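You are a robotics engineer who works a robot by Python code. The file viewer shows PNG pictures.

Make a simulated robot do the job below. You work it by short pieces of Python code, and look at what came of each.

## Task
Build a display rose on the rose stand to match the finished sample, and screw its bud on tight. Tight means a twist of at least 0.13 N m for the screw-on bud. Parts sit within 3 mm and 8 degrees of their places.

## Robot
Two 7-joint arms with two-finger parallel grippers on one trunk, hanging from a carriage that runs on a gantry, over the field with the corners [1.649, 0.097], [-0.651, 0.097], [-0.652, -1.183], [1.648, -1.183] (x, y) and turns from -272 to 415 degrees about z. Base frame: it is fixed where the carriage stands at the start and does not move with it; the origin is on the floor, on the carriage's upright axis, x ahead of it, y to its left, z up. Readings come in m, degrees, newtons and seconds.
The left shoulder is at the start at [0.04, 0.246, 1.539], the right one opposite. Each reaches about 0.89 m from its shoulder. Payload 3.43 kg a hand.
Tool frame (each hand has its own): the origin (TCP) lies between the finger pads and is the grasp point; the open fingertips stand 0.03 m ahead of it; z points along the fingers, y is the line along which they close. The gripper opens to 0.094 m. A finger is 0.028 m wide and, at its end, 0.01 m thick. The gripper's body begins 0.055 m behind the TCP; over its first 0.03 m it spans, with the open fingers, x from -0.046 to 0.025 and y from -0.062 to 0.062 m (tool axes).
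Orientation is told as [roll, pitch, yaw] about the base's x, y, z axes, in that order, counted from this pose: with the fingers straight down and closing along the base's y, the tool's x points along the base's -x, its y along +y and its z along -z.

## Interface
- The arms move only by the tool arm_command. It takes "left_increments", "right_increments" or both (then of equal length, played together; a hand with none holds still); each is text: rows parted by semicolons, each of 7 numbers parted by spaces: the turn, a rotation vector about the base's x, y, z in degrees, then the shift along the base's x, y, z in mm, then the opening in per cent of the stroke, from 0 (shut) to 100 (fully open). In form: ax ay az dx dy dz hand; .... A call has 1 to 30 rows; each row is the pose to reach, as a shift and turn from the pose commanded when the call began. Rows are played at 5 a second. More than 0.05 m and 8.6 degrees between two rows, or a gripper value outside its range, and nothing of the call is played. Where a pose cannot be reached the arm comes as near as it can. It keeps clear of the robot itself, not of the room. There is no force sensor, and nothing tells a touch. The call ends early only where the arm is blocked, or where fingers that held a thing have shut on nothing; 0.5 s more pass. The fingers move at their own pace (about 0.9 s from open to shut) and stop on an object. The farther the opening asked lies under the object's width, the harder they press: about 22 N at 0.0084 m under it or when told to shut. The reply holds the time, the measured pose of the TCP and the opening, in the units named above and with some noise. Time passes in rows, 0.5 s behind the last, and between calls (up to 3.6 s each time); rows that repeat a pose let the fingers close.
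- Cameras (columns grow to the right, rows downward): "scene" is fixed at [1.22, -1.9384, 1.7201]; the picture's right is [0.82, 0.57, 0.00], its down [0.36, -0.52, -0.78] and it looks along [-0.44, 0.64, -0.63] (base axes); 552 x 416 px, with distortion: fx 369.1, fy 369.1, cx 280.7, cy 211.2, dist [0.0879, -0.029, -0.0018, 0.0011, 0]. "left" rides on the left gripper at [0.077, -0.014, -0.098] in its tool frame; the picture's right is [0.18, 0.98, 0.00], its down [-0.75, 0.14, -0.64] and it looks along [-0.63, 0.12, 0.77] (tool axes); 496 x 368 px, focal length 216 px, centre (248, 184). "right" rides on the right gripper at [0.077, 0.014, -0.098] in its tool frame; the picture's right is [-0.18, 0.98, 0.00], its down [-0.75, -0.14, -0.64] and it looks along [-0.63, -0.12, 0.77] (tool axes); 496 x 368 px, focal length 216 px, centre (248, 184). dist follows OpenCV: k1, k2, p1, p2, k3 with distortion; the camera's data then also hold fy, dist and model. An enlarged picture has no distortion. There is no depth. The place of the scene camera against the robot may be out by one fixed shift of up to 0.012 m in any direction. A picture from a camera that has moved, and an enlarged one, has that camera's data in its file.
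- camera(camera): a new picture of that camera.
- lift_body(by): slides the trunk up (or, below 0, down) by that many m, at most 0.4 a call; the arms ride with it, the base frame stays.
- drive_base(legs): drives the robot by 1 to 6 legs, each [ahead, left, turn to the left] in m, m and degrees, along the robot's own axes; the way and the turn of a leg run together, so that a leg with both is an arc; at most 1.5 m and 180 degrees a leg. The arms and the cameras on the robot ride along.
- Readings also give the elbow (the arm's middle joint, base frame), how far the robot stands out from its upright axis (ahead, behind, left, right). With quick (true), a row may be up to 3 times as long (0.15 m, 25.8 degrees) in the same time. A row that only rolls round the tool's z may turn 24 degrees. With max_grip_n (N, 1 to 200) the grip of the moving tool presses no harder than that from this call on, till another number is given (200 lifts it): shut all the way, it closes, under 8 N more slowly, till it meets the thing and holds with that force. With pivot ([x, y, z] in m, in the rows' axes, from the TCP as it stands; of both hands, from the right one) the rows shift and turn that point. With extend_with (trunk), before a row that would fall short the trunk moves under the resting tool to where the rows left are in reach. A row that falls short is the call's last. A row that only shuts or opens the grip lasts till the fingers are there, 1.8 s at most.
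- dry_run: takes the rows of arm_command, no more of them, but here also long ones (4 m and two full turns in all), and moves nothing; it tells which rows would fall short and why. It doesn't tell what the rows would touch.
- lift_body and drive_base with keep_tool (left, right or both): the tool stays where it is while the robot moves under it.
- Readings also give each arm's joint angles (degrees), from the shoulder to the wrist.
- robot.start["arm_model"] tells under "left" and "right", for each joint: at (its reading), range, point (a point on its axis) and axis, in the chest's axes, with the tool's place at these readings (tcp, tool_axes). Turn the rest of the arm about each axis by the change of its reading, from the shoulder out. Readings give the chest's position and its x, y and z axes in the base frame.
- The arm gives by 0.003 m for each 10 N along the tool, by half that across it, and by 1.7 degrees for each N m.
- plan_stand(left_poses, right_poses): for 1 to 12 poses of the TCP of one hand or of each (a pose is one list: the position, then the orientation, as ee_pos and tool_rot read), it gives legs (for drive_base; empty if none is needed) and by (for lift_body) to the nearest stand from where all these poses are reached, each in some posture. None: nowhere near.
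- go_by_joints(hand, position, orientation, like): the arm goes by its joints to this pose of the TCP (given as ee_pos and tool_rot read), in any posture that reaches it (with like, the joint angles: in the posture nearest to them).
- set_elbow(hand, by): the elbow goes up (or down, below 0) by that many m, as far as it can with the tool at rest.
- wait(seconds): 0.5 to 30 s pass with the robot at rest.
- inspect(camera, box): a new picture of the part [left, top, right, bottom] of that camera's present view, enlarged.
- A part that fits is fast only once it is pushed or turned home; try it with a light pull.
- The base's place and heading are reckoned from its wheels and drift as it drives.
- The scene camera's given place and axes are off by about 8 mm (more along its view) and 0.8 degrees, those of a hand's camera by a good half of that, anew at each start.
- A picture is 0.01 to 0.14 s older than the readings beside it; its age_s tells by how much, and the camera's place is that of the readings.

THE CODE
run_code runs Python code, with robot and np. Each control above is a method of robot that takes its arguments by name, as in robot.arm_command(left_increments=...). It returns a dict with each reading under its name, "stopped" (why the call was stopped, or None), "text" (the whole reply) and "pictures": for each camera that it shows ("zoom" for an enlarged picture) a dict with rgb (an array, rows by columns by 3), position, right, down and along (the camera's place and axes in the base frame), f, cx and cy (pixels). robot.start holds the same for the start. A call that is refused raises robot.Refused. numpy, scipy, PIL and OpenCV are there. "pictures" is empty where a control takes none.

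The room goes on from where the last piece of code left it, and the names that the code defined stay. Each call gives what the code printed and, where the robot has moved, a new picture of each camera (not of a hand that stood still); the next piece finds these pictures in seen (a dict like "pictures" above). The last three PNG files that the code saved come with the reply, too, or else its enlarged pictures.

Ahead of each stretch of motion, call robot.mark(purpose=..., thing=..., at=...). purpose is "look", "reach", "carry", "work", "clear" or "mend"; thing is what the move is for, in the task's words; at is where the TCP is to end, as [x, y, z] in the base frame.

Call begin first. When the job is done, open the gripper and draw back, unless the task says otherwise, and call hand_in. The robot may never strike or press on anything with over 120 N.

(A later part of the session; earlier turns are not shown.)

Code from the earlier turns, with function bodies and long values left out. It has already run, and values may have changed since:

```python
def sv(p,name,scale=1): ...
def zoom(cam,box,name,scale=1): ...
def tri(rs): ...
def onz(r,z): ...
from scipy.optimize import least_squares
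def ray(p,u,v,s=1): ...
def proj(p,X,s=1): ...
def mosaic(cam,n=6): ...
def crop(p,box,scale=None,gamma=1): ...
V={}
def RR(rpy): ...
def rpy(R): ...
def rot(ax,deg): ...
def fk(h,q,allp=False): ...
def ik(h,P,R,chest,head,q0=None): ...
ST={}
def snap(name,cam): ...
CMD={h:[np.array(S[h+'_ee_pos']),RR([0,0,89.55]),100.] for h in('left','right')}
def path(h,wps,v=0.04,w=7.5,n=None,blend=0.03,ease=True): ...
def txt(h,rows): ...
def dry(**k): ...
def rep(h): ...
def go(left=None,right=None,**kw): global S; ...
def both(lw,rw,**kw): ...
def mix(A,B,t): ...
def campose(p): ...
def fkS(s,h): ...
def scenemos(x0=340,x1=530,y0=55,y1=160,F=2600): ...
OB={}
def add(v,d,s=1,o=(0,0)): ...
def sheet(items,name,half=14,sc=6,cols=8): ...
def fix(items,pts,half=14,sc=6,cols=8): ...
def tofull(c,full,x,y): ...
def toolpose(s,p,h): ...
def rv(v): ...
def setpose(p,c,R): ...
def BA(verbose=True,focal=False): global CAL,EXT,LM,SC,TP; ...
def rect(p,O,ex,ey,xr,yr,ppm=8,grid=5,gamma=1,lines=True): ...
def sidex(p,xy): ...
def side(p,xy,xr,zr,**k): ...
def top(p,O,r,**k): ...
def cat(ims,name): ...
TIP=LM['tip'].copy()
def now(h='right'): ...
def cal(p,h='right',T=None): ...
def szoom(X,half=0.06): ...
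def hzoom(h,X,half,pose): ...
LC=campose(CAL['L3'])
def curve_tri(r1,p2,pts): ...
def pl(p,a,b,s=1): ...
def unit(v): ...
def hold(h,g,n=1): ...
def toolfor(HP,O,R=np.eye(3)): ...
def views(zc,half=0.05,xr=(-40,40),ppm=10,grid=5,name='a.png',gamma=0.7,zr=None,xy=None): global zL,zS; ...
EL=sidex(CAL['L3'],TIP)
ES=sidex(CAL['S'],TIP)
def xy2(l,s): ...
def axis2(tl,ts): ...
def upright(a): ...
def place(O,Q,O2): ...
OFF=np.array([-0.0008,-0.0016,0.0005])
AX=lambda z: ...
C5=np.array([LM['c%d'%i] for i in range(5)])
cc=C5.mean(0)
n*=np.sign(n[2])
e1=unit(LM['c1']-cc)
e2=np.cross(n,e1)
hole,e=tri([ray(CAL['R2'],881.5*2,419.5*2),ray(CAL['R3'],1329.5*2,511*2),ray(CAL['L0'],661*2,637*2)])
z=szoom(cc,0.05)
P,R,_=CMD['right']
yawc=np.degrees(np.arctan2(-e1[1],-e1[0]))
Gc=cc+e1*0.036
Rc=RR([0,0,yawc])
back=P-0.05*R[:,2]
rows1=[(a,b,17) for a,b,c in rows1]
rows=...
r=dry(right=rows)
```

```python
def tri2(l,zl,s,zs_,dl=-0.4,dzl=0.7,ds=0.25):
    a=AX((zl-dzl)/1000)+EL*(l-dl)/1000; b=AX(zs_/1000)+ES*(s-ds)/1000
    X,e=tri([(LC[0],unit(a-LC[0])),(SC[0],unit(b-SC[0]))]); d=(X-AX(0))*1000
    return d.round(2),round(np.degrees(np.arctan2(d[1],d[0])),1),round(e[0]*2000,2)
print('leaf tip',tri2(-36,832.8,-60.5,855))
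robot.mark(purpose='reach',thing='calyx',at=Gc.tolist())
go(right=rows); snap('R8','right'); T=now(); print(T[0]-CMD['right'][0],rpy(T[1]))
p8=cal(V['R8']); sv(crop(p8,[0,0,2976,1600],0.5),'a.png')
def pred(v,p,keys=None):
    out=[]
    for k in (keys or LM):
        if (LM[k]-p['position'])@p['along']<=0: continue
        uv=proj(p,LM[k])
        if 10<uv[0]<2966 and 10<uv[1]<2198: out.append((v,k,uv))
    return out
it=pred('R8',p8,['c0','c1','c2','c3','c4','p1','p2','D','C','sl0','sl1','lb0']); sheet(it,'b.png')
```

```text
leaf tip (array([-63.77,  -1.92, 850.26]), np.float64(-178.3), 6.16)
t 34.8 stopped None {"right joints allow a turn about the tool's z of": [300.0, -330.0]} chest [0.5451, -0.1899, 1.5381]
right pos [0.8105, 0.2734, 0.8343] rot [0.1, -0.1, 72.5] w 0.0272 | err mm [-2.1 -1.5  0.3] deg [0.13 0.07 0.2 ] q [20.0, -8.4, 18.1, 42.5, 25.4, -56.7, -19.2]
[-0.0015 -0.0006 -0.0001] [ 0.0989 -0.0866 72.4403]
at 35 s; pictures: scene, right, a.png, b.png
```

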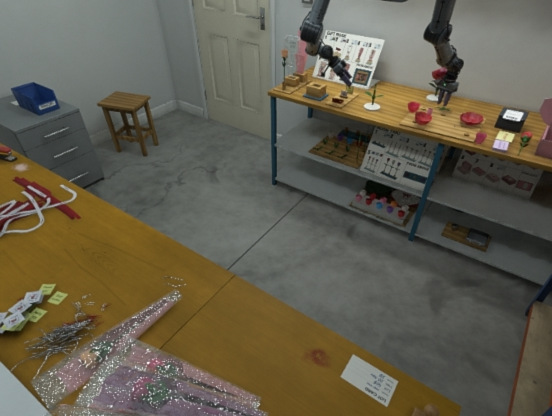

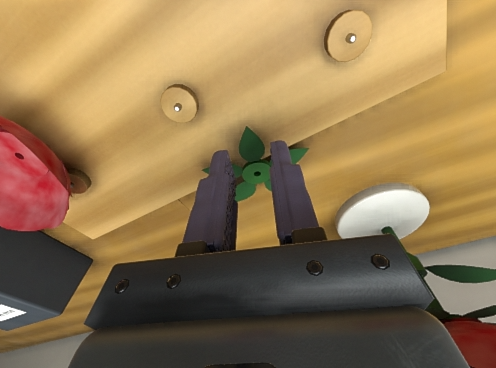

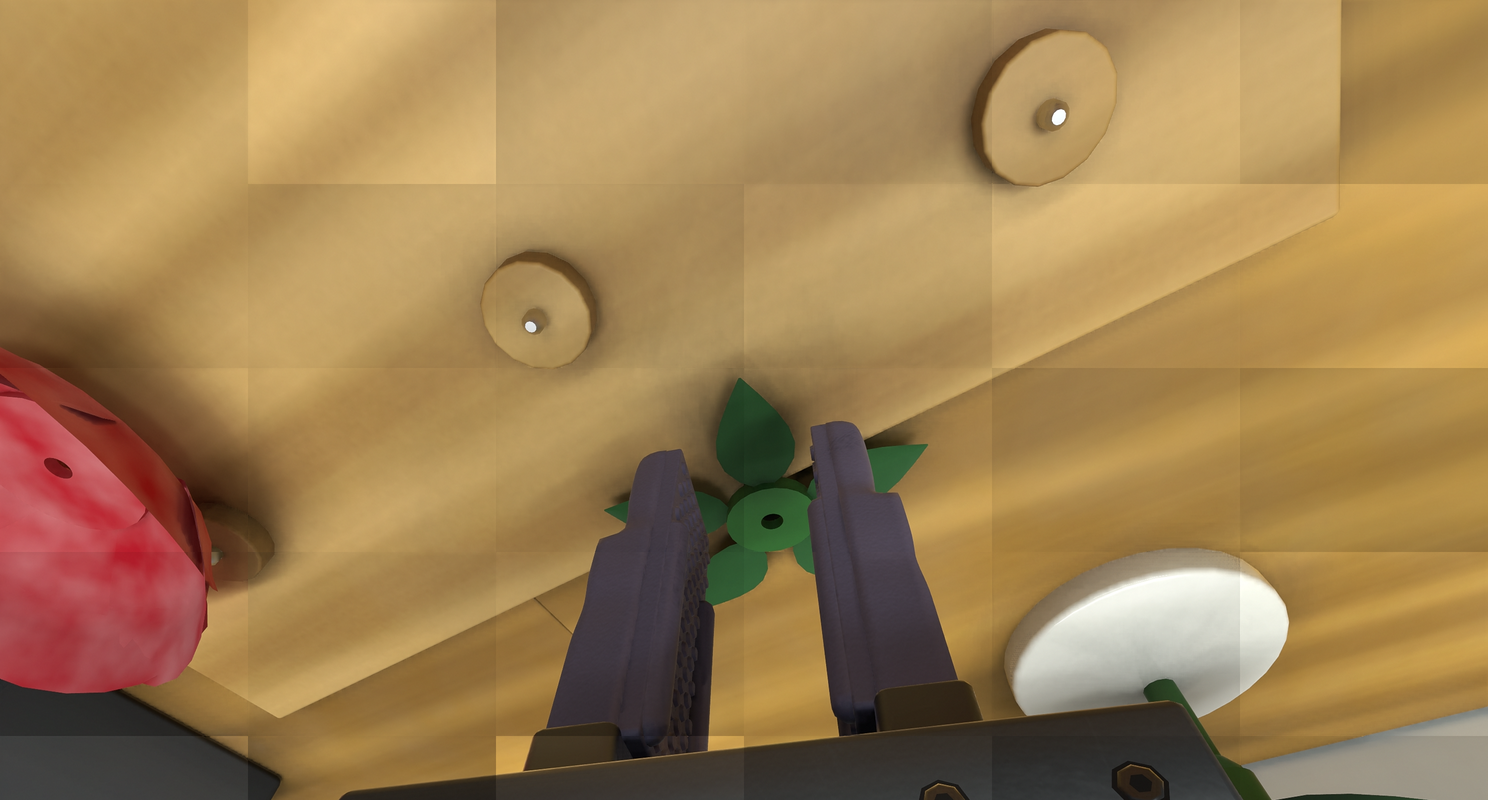

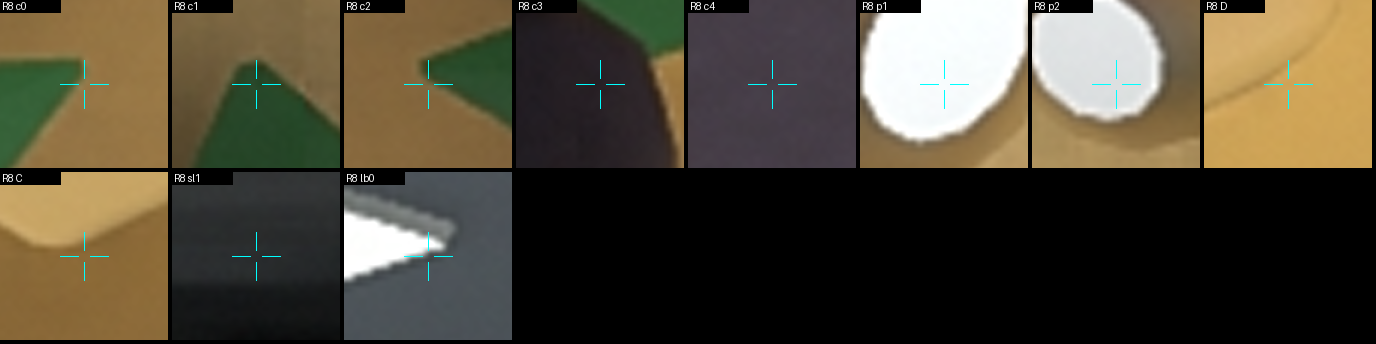

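```python
fix(it,[(83,62),(248,61),(418,66),None,None,(945,50),(1096,57),None,(52,249),None,(446,246)])
def pnp(v,h='right'):
    ks=[k for a,k in OB if a==v and k in LM]; X=np.array([LM[k] for k in ks]); U=np.array([OB[(v,k)] for k in ks]); P0,R0_=toolpose(ST[v],V[v],h)
    T=lambda x:(P0+x[:3]/1000,rv(x[3:])@R0_)
    s=least_squares(lambda x:np.r_[(proj(cal(V[v],h,T(x)),X)-U).ravel()/0.8,x/[.8,.8,.8,.1,.1,.1]],np.zeros(6))
    print('pnp',v,s.x.round(2),'rms',(s.fun[:-6]*.8).std().round(2)); TP[v]=T(s.x); CAL[v]=cal(V[v],h,TP[v]); return TP[v]
T=pnp('R8'); OFF=T[0]-CMD['right'][0]; print(OFF)
rows=path('right',[(Gc-OFF,Rc,30)],v=0.014)
r=dry(right=rows)
if 'every row' in r['text']:
    go(right=rows); snap('R9','right'); T=now(); print(T[0]-Gc,rpy(T[1]))
    p9=cal(V['R9']); sv(crop(p9,[900,500,2200,1500]),'a.png')
    it=pred('R9',p9,['c0','c1','c2','p1','p2','C']); sheet(it,'b.png')
```

```text
pnp R8 [ 0.07  0.31 -0.03  0.24 -0.01 -0.03] rms 1.39
[-0.0015 -0.0003 -0.0001]
every row is in reach
t 36.1 stopped None {"right joints allow a turn about the tool's z of": [200.0, -230.0]} chest [0.5452, -0.1897, 1.538]
right pos [0.8127, 0.2731, 0.7996] rot [0.1, -0.2, 72.5] w 0.0272 | err mm [-0.6 -0.4 -0. ] deg [0.22 0.03 0.2 ] q [27.2, -4.7, 20.1, 23.4, 18.8, -46.2, -13.0]
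[ 0.0009 -0.0001 -0.0003] [ 0.1168 -0.1554 72.4494]
at 36 s; pictures: scene, right, a.png, b.png
```

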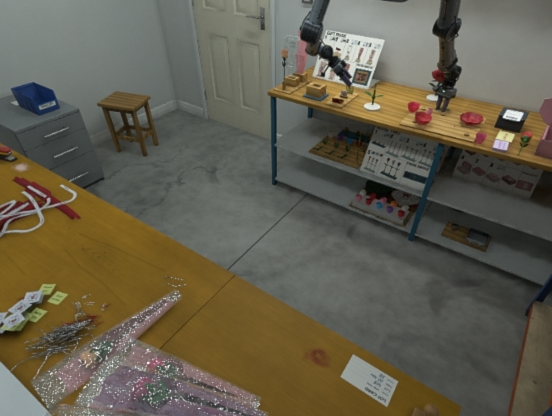

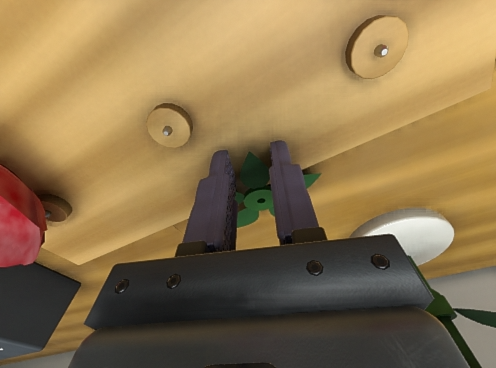

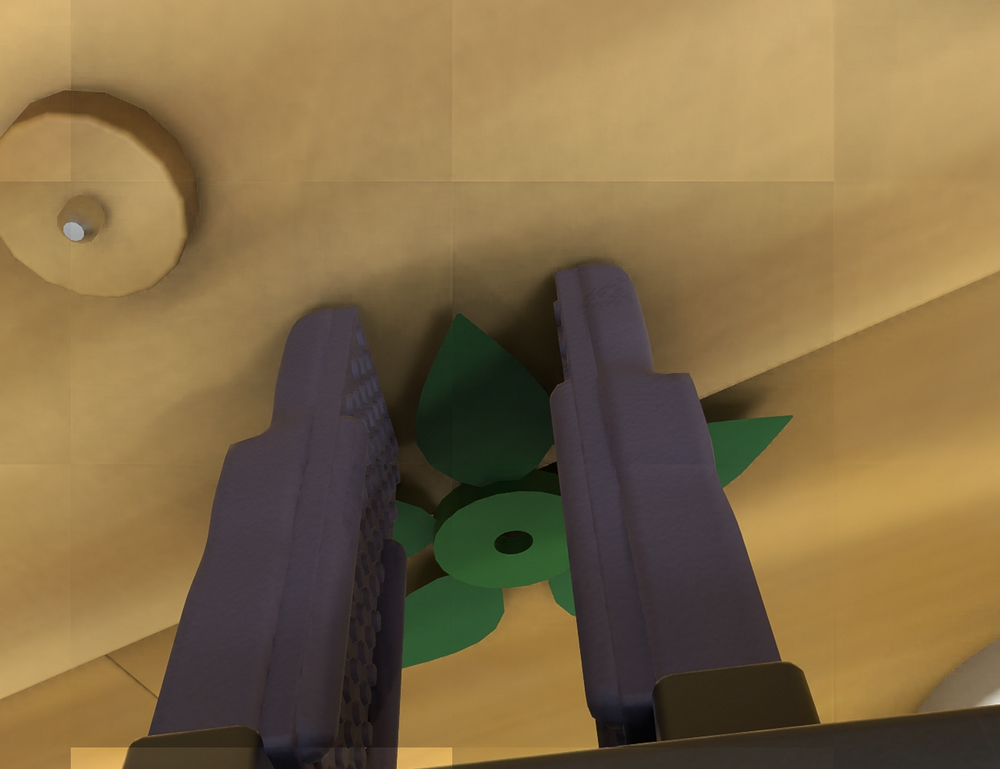

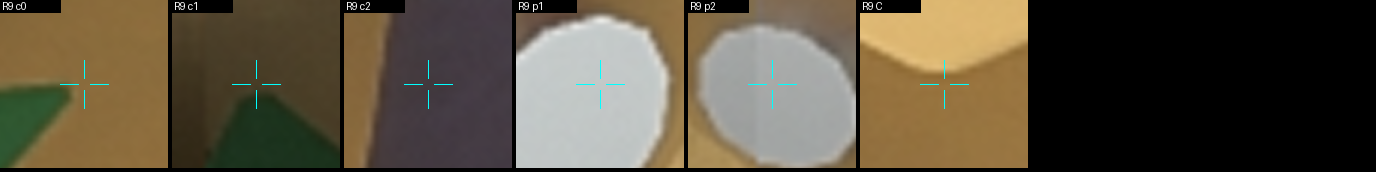

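```python
go(right=hold('right',0),max_grip_n=14)
snap('R10','right'); p10=cal(V['R10']); sv(crop(p10,[900,500,2200,1500]),'a.png')
```

```text
t 37.5 stopped None {"right joints allow a turn about the tool's z of": [200.0, -230.0]} chest [0.5452, -0.1899, 1.538]
right pos [0.8108, 0.2726, 0.7994] rot [0.0, -0.1, 72.4] w 0.0212 | err mm [-2.5 -0.9 -0.2] deg [ 0.1  -0.03  0.1 ] q [27.1, -4.8, 20.1, 23.7, 18.9, -46.2, -12.9]
at 37 s; pictures: scene, right, a.png
```

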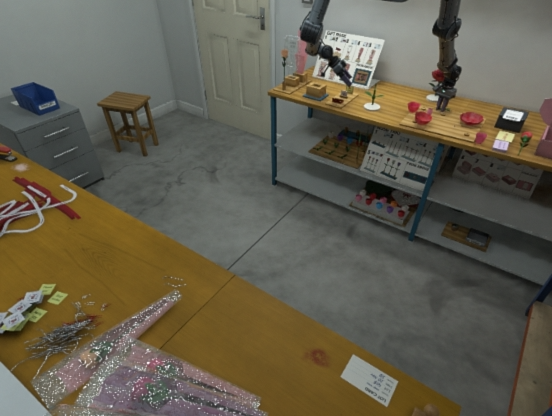

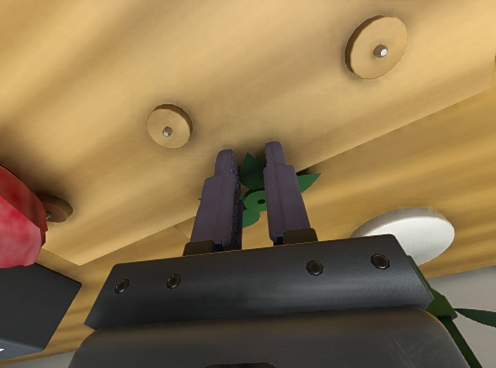

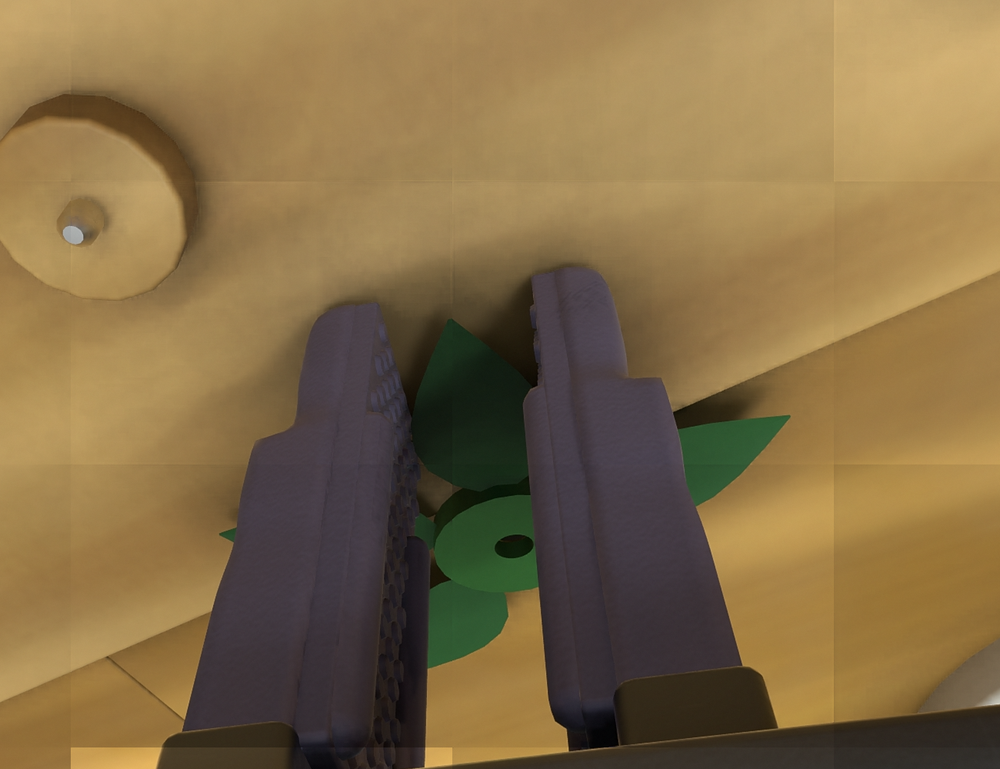

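```python
T=now(); Op=hole-0.0045*n; Rp=np.c_[unit(e1-n*(e1@n)),unit(e2),n]
HP=(T[1].T@(Op-T[0]),T[1].T@Rp); OFF=np.array([-0.0008,-0.0014,0.0003])
Pf,Rf=toolfor(HP,AX(0.918),rot('z',-72)); print(Pf,rpy(Rf))
robot.mark(purpose='carry',thing='calyx',at=(Pf-[0,0,0.049]).tolist())
go(right=path('right',[(CMD['right'][0]+[0,-0.003,0.05],None,None)],v=0.025))
snap('R11','right'); sv(crop(V['R11'],[900,500,2200,1500]),'a.png')
rows=path('right',[(CMD['right'][0]+[-0.02,-0.015,0.06],None,None),(Pf+[0.07,0.035,0.012],Rf,None),(Pf-OFF,Rf,None)],v=0.035)
r=dry(right=rows)
```

```text
[0.4775 0.076  0.943 ] [  3.2275  -9.775  107.4718]
t 38.7 stopped None {"right joints allow a turn about the tool's z of": [40.0, -330.0]} chest [0.5453, -0.1898, 1.538]
right pos [0.8117, 0.2693, 0.8496] rot [0.0, -0.1, 72.4] w 0.0212 | err mm [-1.6 -1.2 -0. ] deg [ 0.1  -0.03  0.1 ] q [16.8, -9.4, 16.6, 50.0, 28.2, -60.7, -21.5]
every row is in reach
at 39 s; pictures: scene, right, a.png
```

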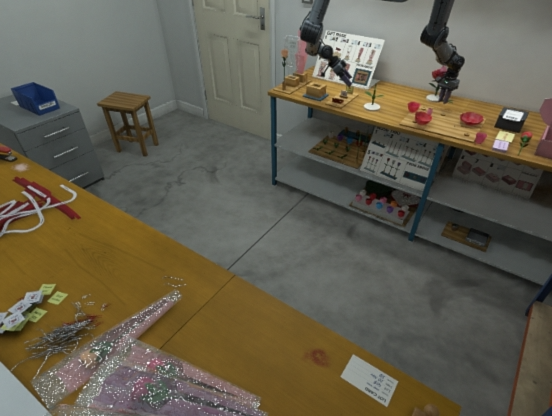

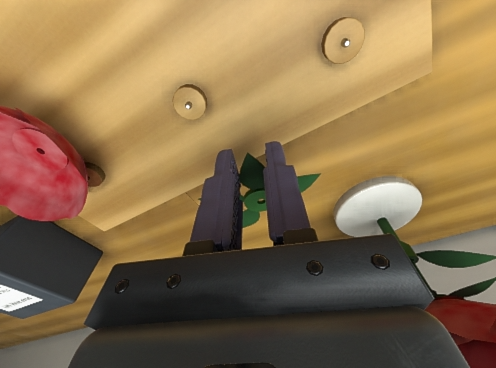

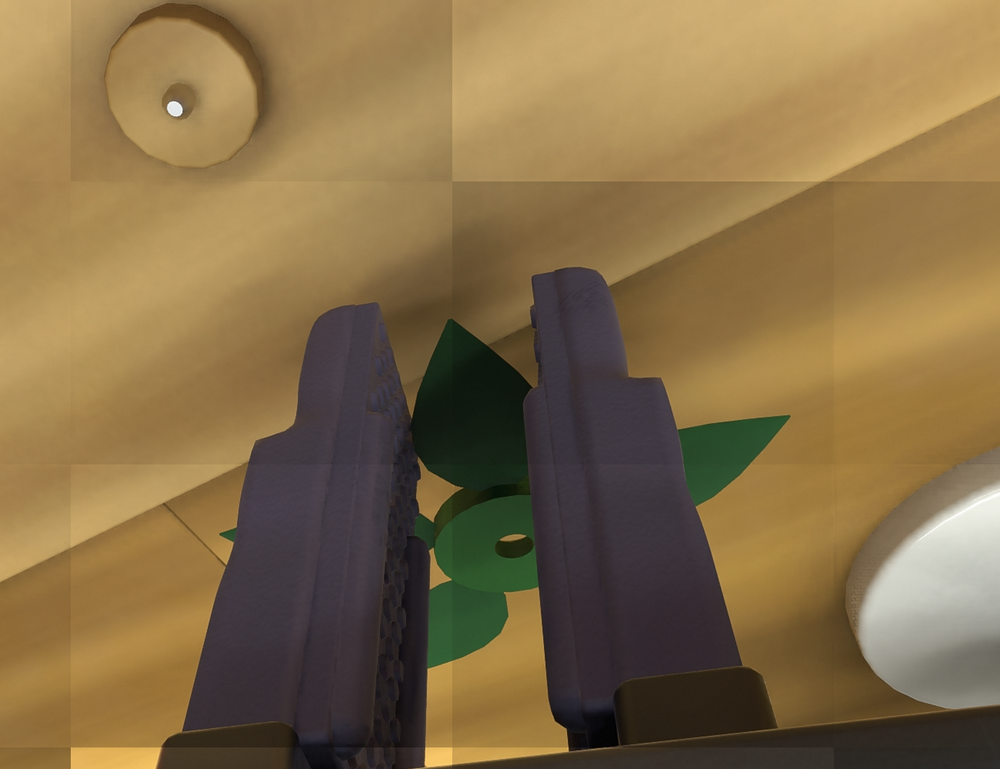

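```python
go(right=rows)
views(0.92,0.06,(-60,60),6.5,10)
views(0.914,0.02,(-20,20),18,2,'b.png')
snap('R12','right'); p12=cal(V['R12']); cat([side(p12,TIP,(-20,20),(860,940),ppm=12,grid=2,gamma=0.7)],'c.png')
```

```text
t 41.9 stopped None {"right joints allow a turn about the tool's z of": [0.0, -350.0]} chest [0.5453, -0.1898, 1.5386]
right pos [0.4768, 0.0743, 0.9441] rot [3.1, -9.8, 107.7] w 0.0212 | err mm [-1.5 -3.1  1.4] deg [ 0.06 -0.11  0.21] q [-12.2, -8.4, -49.6, 85.6, 46.2, -66.6, -16.6]
at 42 s; pictures: scene, right, a.png, b.png, c.png
```

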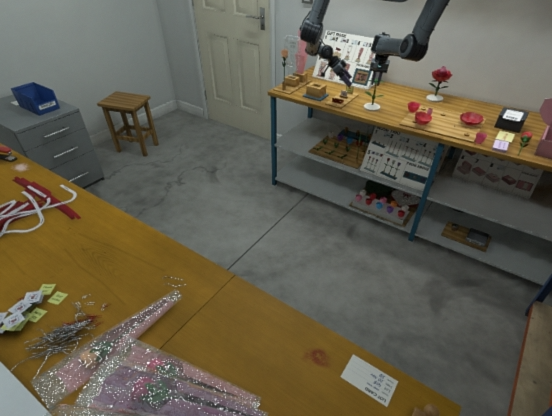

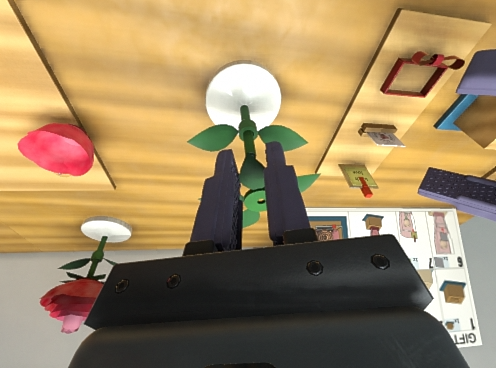

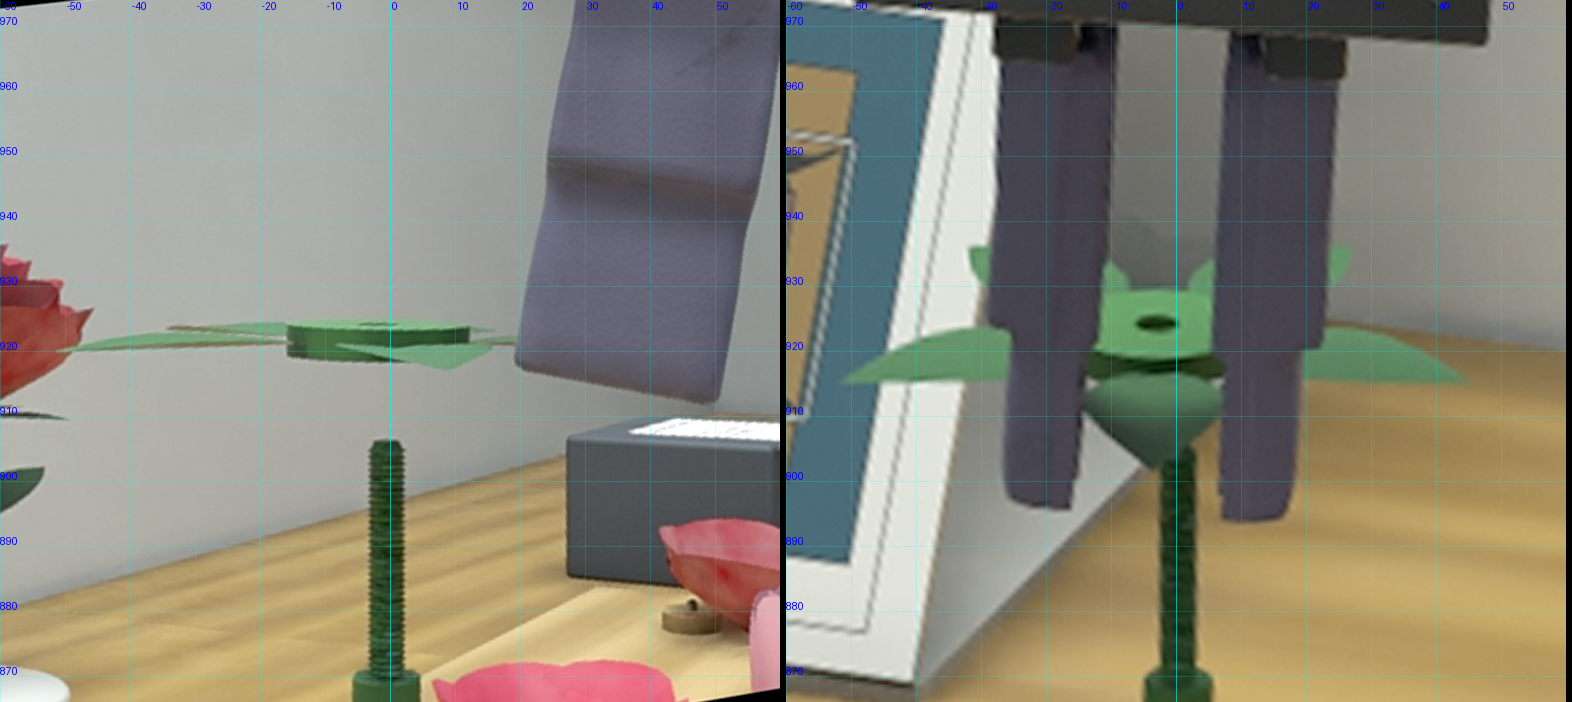

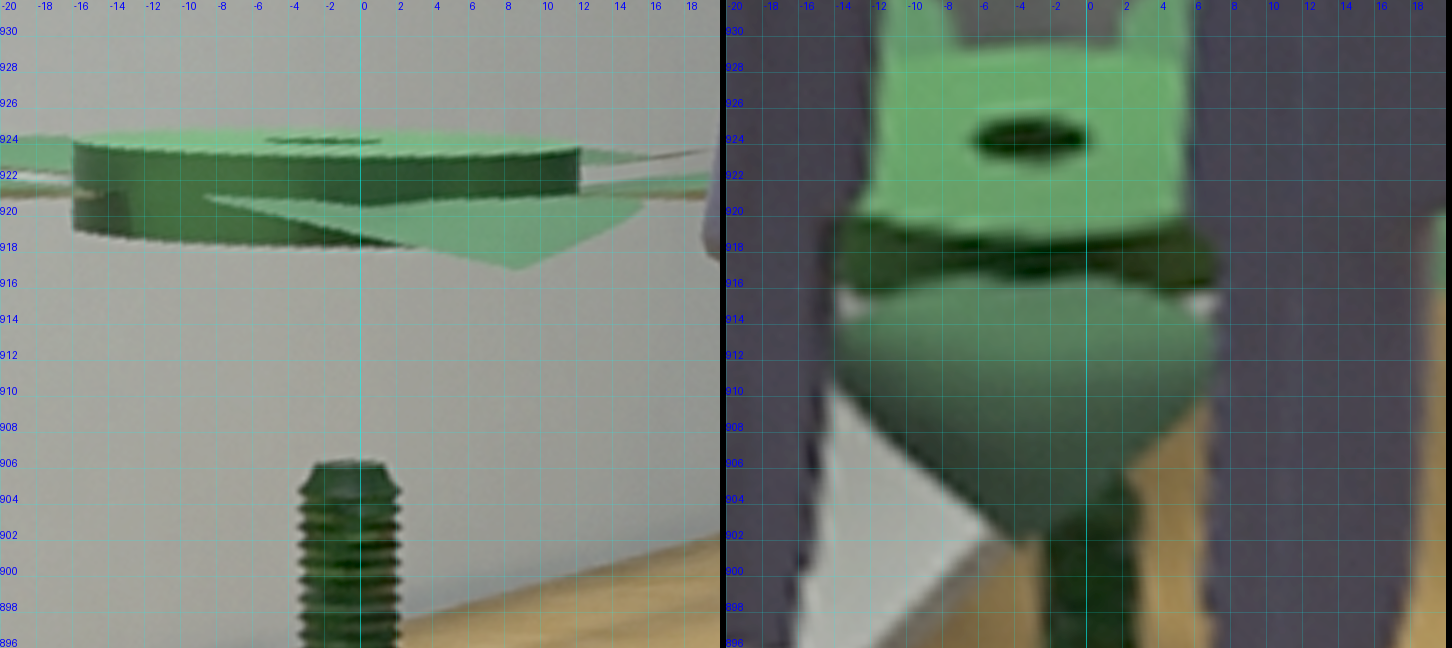

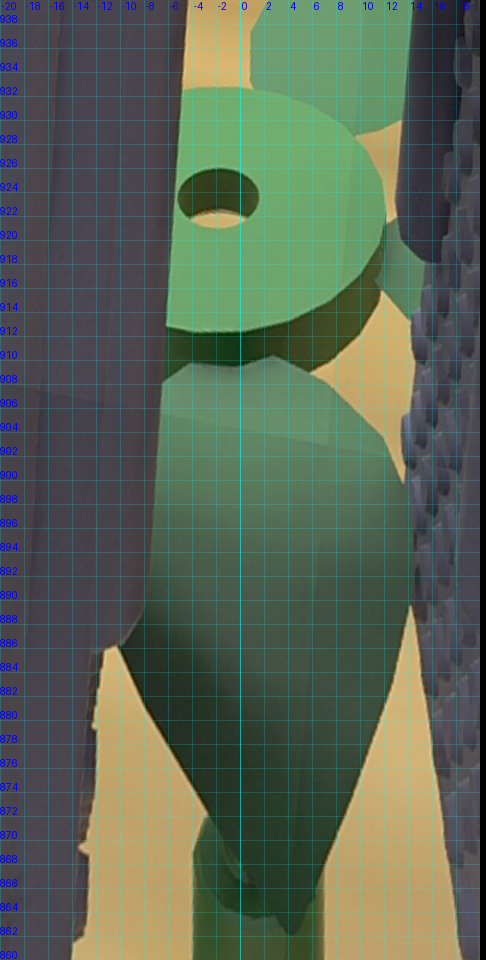

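```python
def shift(d,v=0.008,g=None,**kw): return go(right=path('right',[(CMD['right'][0]+np.array(d)/1000,None,g)],v=v),**kw)
shift(-xy2(-1.28,-3.25)+[0,0,-10.5])
views(0.908,0.016,(-20,20),18,2,'b.png')
```

```text
t 42.9 stopped None {"right joints allow a turn about the tool's z of": [0.0, -350.0]} chest [0.5452, -0.1898, 1.5379]
right pos [0.4816, 0.0757, 0.9326] rot [3.1, -9.8, 107.7] w 0.0212 | err mm [-0.1 -1.9  0.4] deg [ 0.06 -0.11  0.21] q [-12.5, -8.0, -48.2, 84.4, 42.3, -65.4, -13.8]
at 43 s; pictures: scene, right, b.png
```

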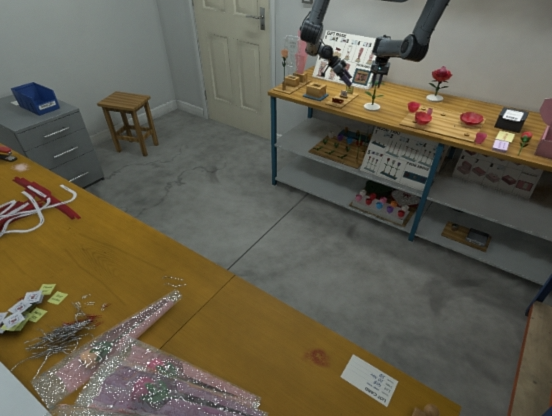

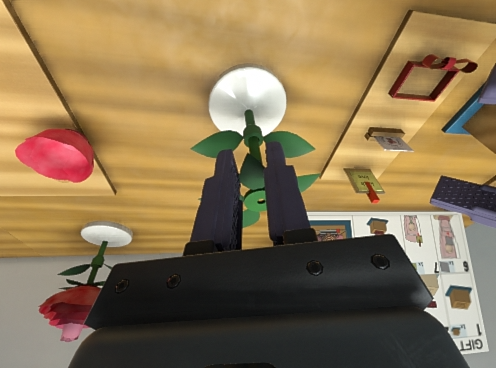

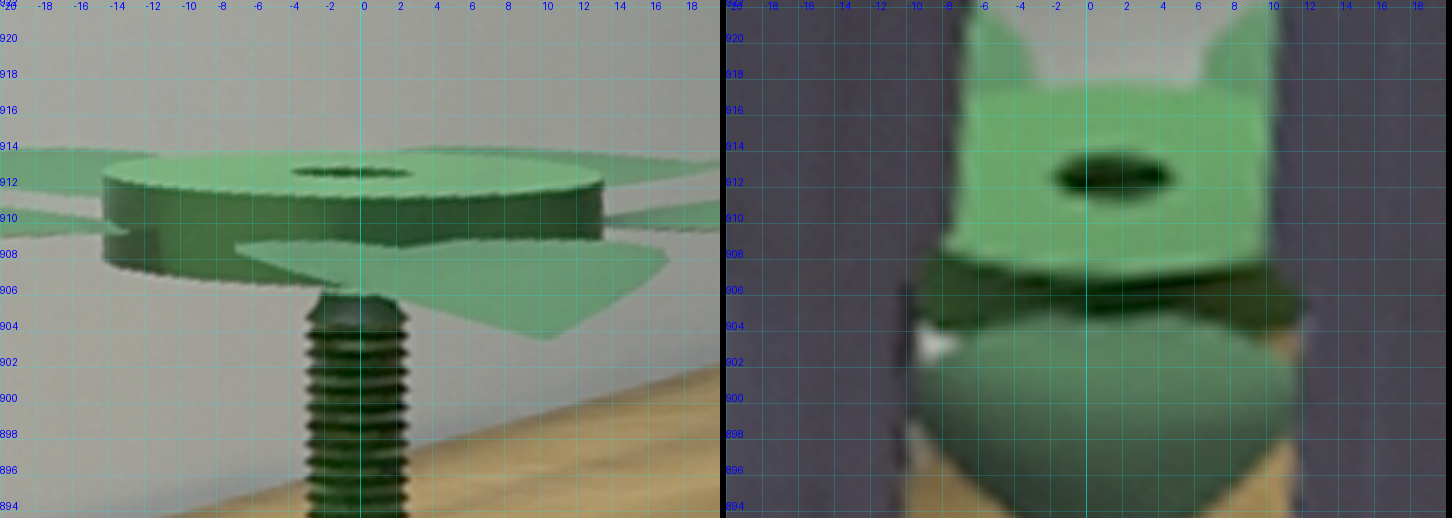

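```python
views(0.900,0.025,(-20,20),18,2,'b.png')
```

```text
at 43 s; pictures: b.png
```

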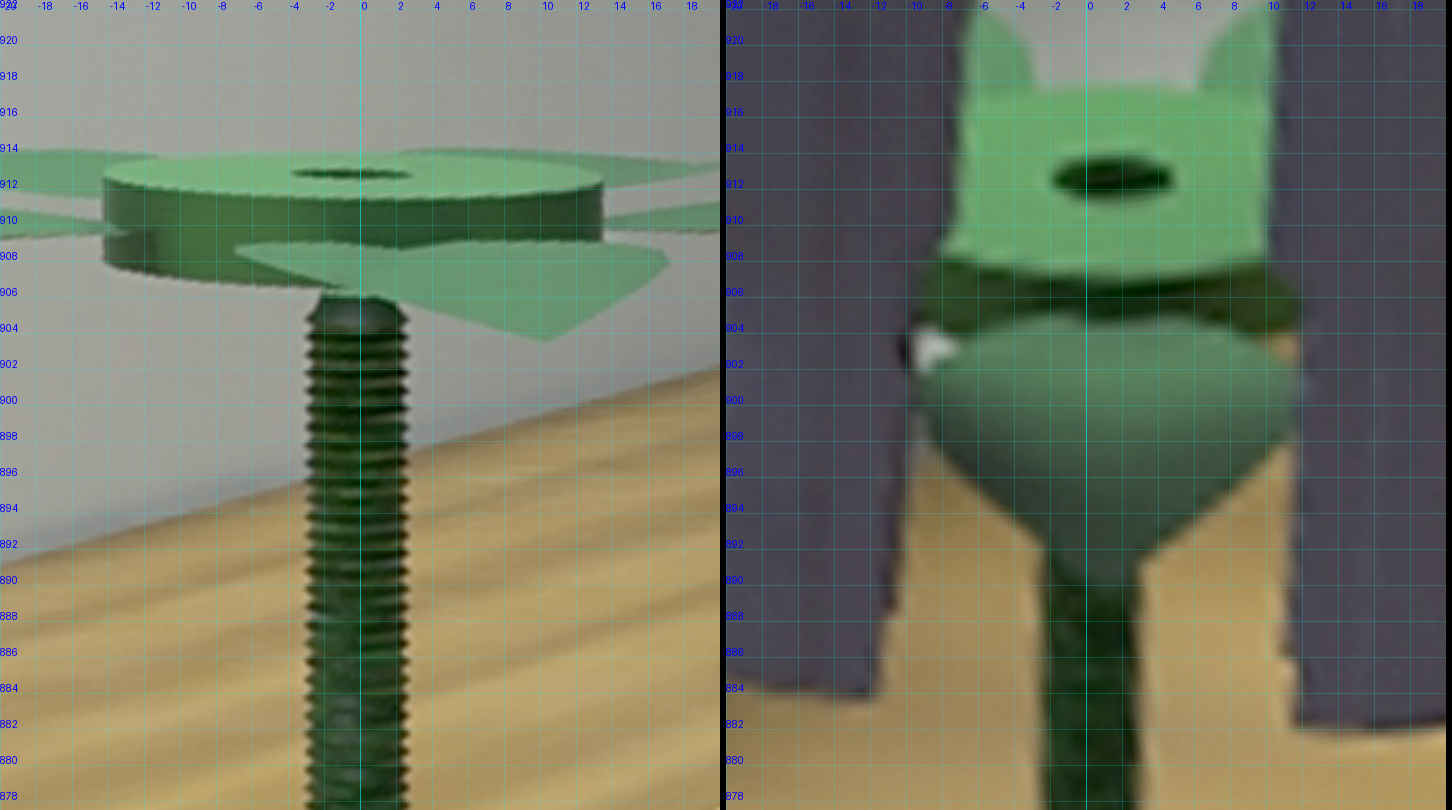

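```python
P,R,g=CMD['right']; d=-xy2(-0.2,1.25)/1000
go(right=[(P+d+[0,0,-z/1000],R,g) for z in (0.3,1.5,3.5,6,8)])
views(0.900,0.02,(-20,20),18,2,'b.png')
```

```text
t 44.1 stopped None {"right joints allow a turn about the tool's z of": [0.0, -350.0]} chest [0.5452, -0.1898, 1.5379]
right pos [0.4791, 0.0747, 0.9237] rot [3.1, -9.8, 107.7] w 0.0212 | err mm [-1.5 -2.2 -0.5] deg [ 0.06 -0.11  0.21] q [-12.8, -8.7, -47.1, 82.8, 40.7, -63.9, -13.3]
at 44 s; pictures: scene, right, b.png
```

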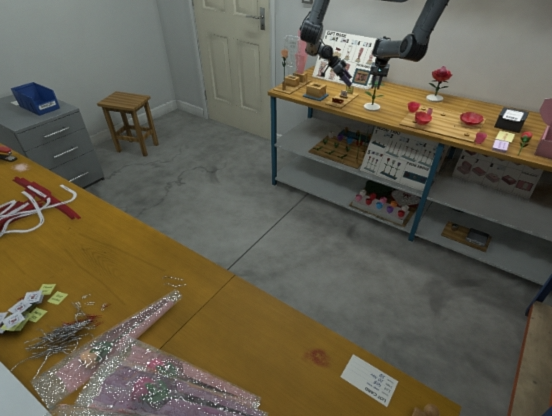

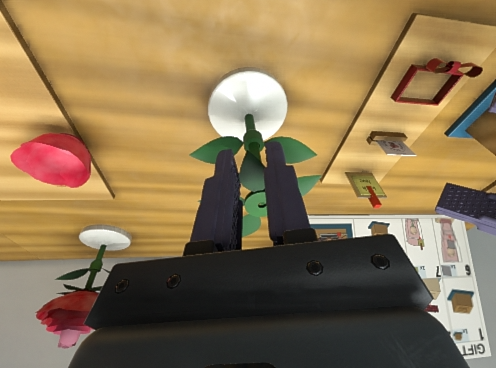

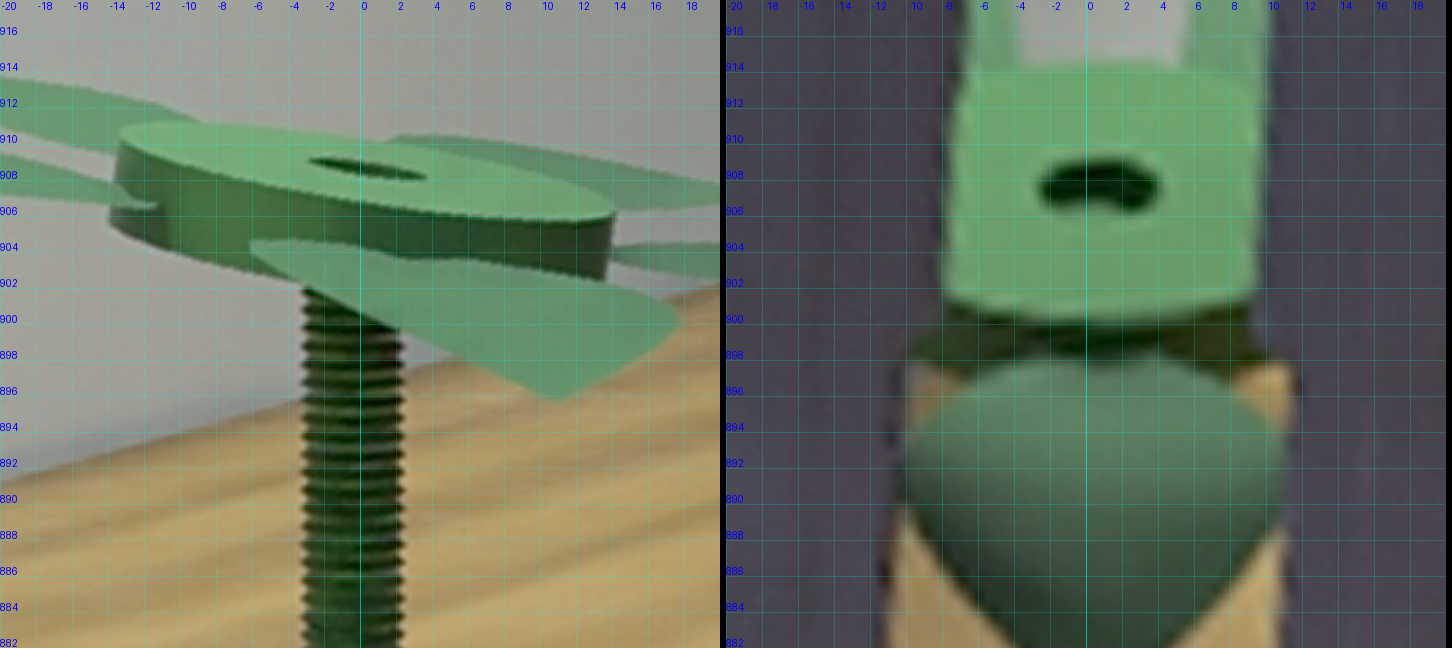

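```python
OFF=np.array([-0.0015,-0.002,0.0])
O=AX(0.904)+xy2(0.3,0.55)/1000
Q=upright(unit(rot('z',-72)@[np.sin(np.radians(9)),0,np.cos(np.radians(9))]))
robot.mark(purpose='mend',thing='calyx',at=(CMD['right'][0]).tolist())
go(right=path('right',[place(O,Q,AX(0.904))],v=0.005,w=3),max_grip_n=200)
views(0.900,0.02,(-20,20),18,2,'b.png')
```

```text
t 45.5 stopped None {"right joints allow a turn about the tool's z of": [0.0, -340.0]} chest [0.5453, -0.1898, 1.5381]
right pos [0.4798, 0.0792, 0.931] rot [3.3, -0.7, 107.5] w 0.0208 | err mm [ 0.9 -1.2  0.6] deg [-0.12  0.13  0.02] q [-6.9, -9.2, -48.4, 79.7, 40.6, -76.5, -10.2]
at 45 s; pictures: scene, right, b.png
```

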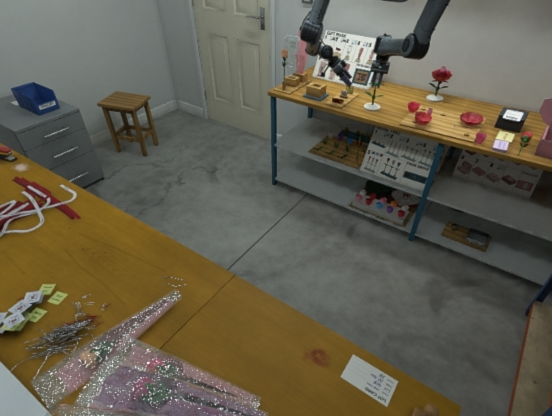

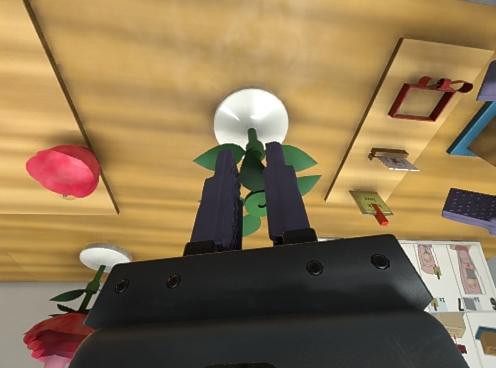

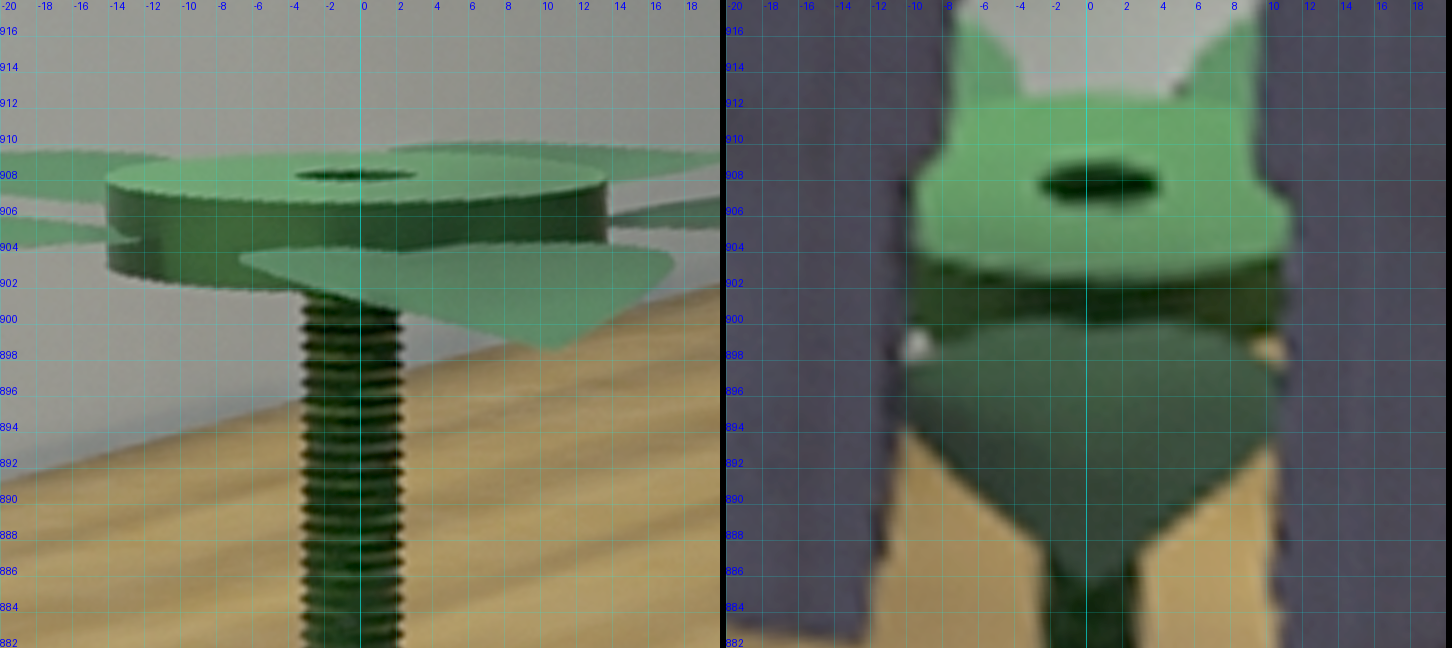

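```python
P,R,g=CMD['right']; d=-xy2(0.2,0.55)/1000
robot.mark(purpose='carry',thing='calyx',at=(P-[0,0,0.0336]).tolist())
go(right=[(P+d+[0,0,-z/1000],R,g) for z in (0.2,1.2,2.6,4)])
views(0.900,0.02,(-20,20),18,2,'b.png')
def rzoom(X,half):
    T=now(); return hzoom('right',X,half,(T[0]+T[1]@EXT['right'][0],T[1]@EXT['right'][1]))
zR=rzoom(AX(0.904),0.02); sv(zR,'a.png',2); print((now()[0]-CMD['right'][0])*1000)
```

```text
t 46.5 stopped None {"right joints allow a turn about the tool's z of": [0.0, -340.0]} chest [0.5453, -0.1898, 1.5381]
right pos [0.477, 0.0788, 0.9266] rot [3.4, -0.7, 107.6] w 0.0208 | err mm [-1.3 -1.5  0.2] deg [-0.15  0.22  0.12] q [-7.1, -9.8, -47.6, 78.5, 39.8, -75.4, -10.1]
[-0.9851 -1.0809 -0.3577]
at 47 s; pictures: scene, right, b.png, a.png
```

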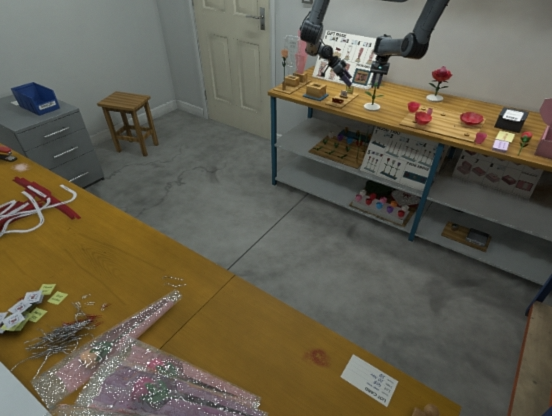

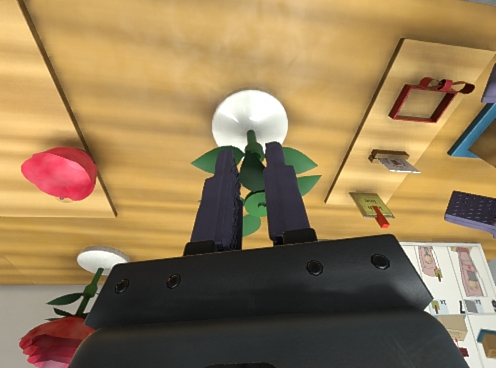

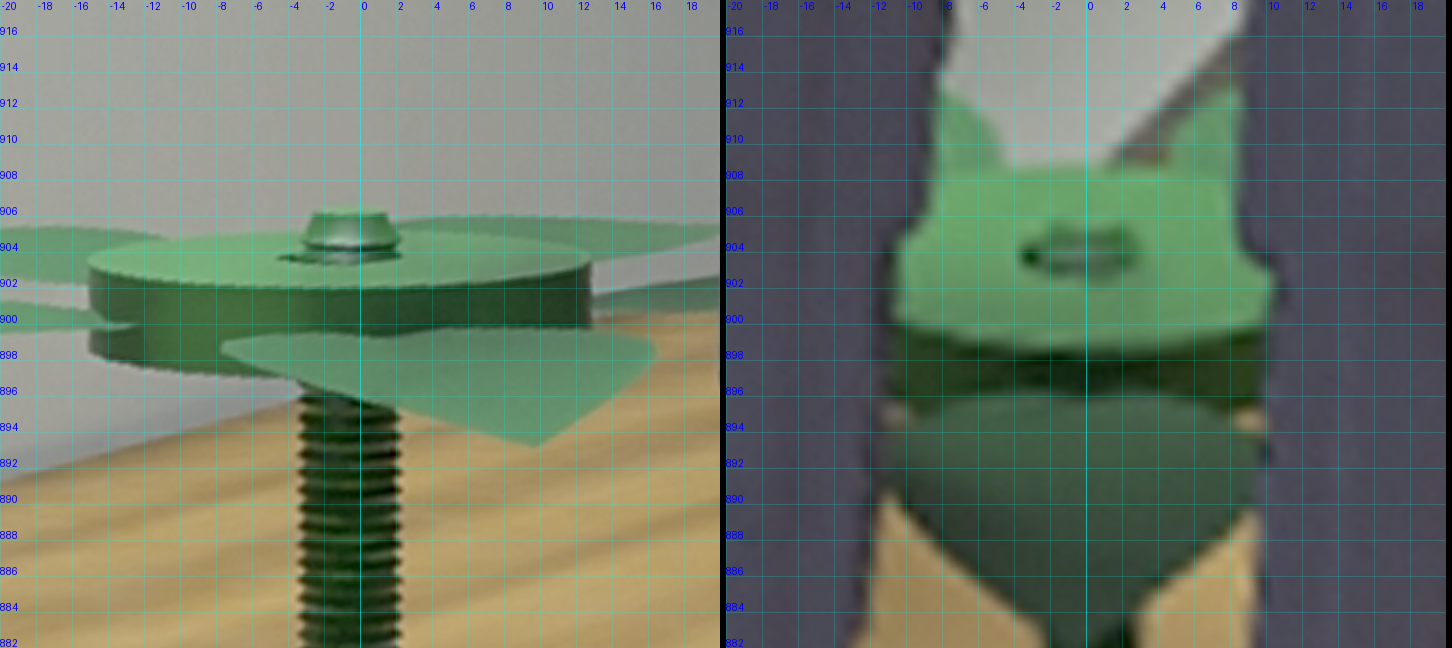

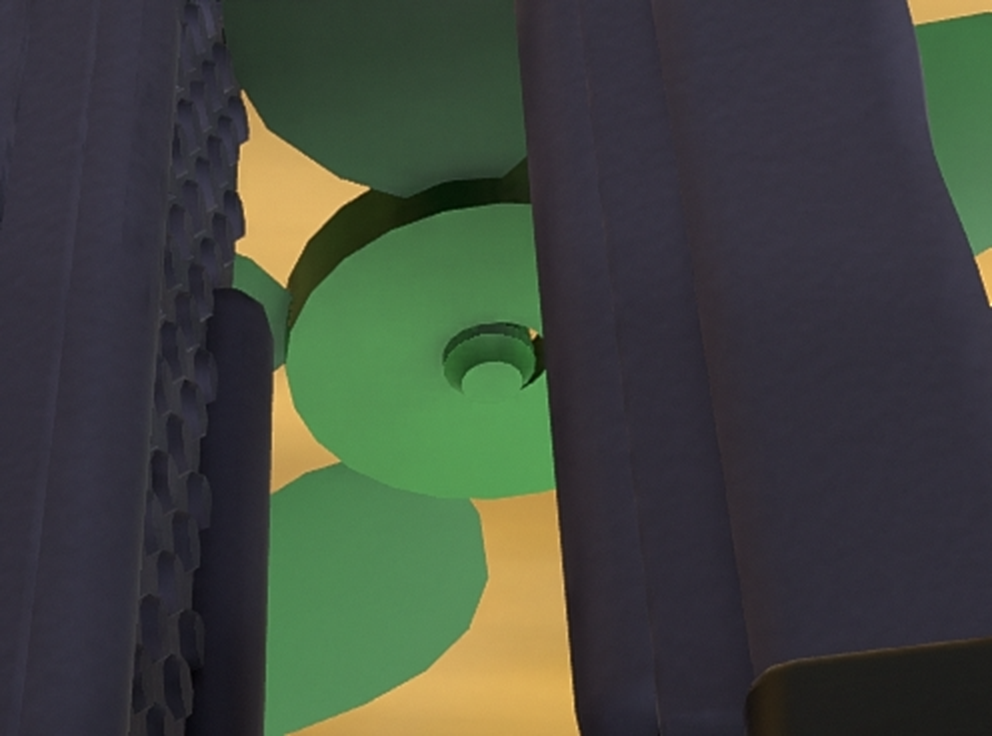

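```python
P,R,g=CMD['right']; d=xy2(0.4,0.3)/1000
go(right=[(P+d+[0,0,-z/1000],R,g) for z in (0.8,3,6,9,12,14)])
views(0.888,0.025,(-20,20),18,2,'b.png')
```

```text
t 48.0 stopped None {"right joints allow a turn about the tool's z of": [0.0, -340.0]} chest [0.5452, -0.1898, 1.5381]
right pos [0.4792, 0.0777, 0.9133] rot [3.4, -0.7, 107.6] w 0.0208 | err mm [ 0.5 -2.4  0.9] deg [-0.15  0.22  0.12] q [-6.9, -9.1, -46.7, 76.8, 32.9, -74.0, -4.1]
at 48 s; pictures: scene, right, b.png
```

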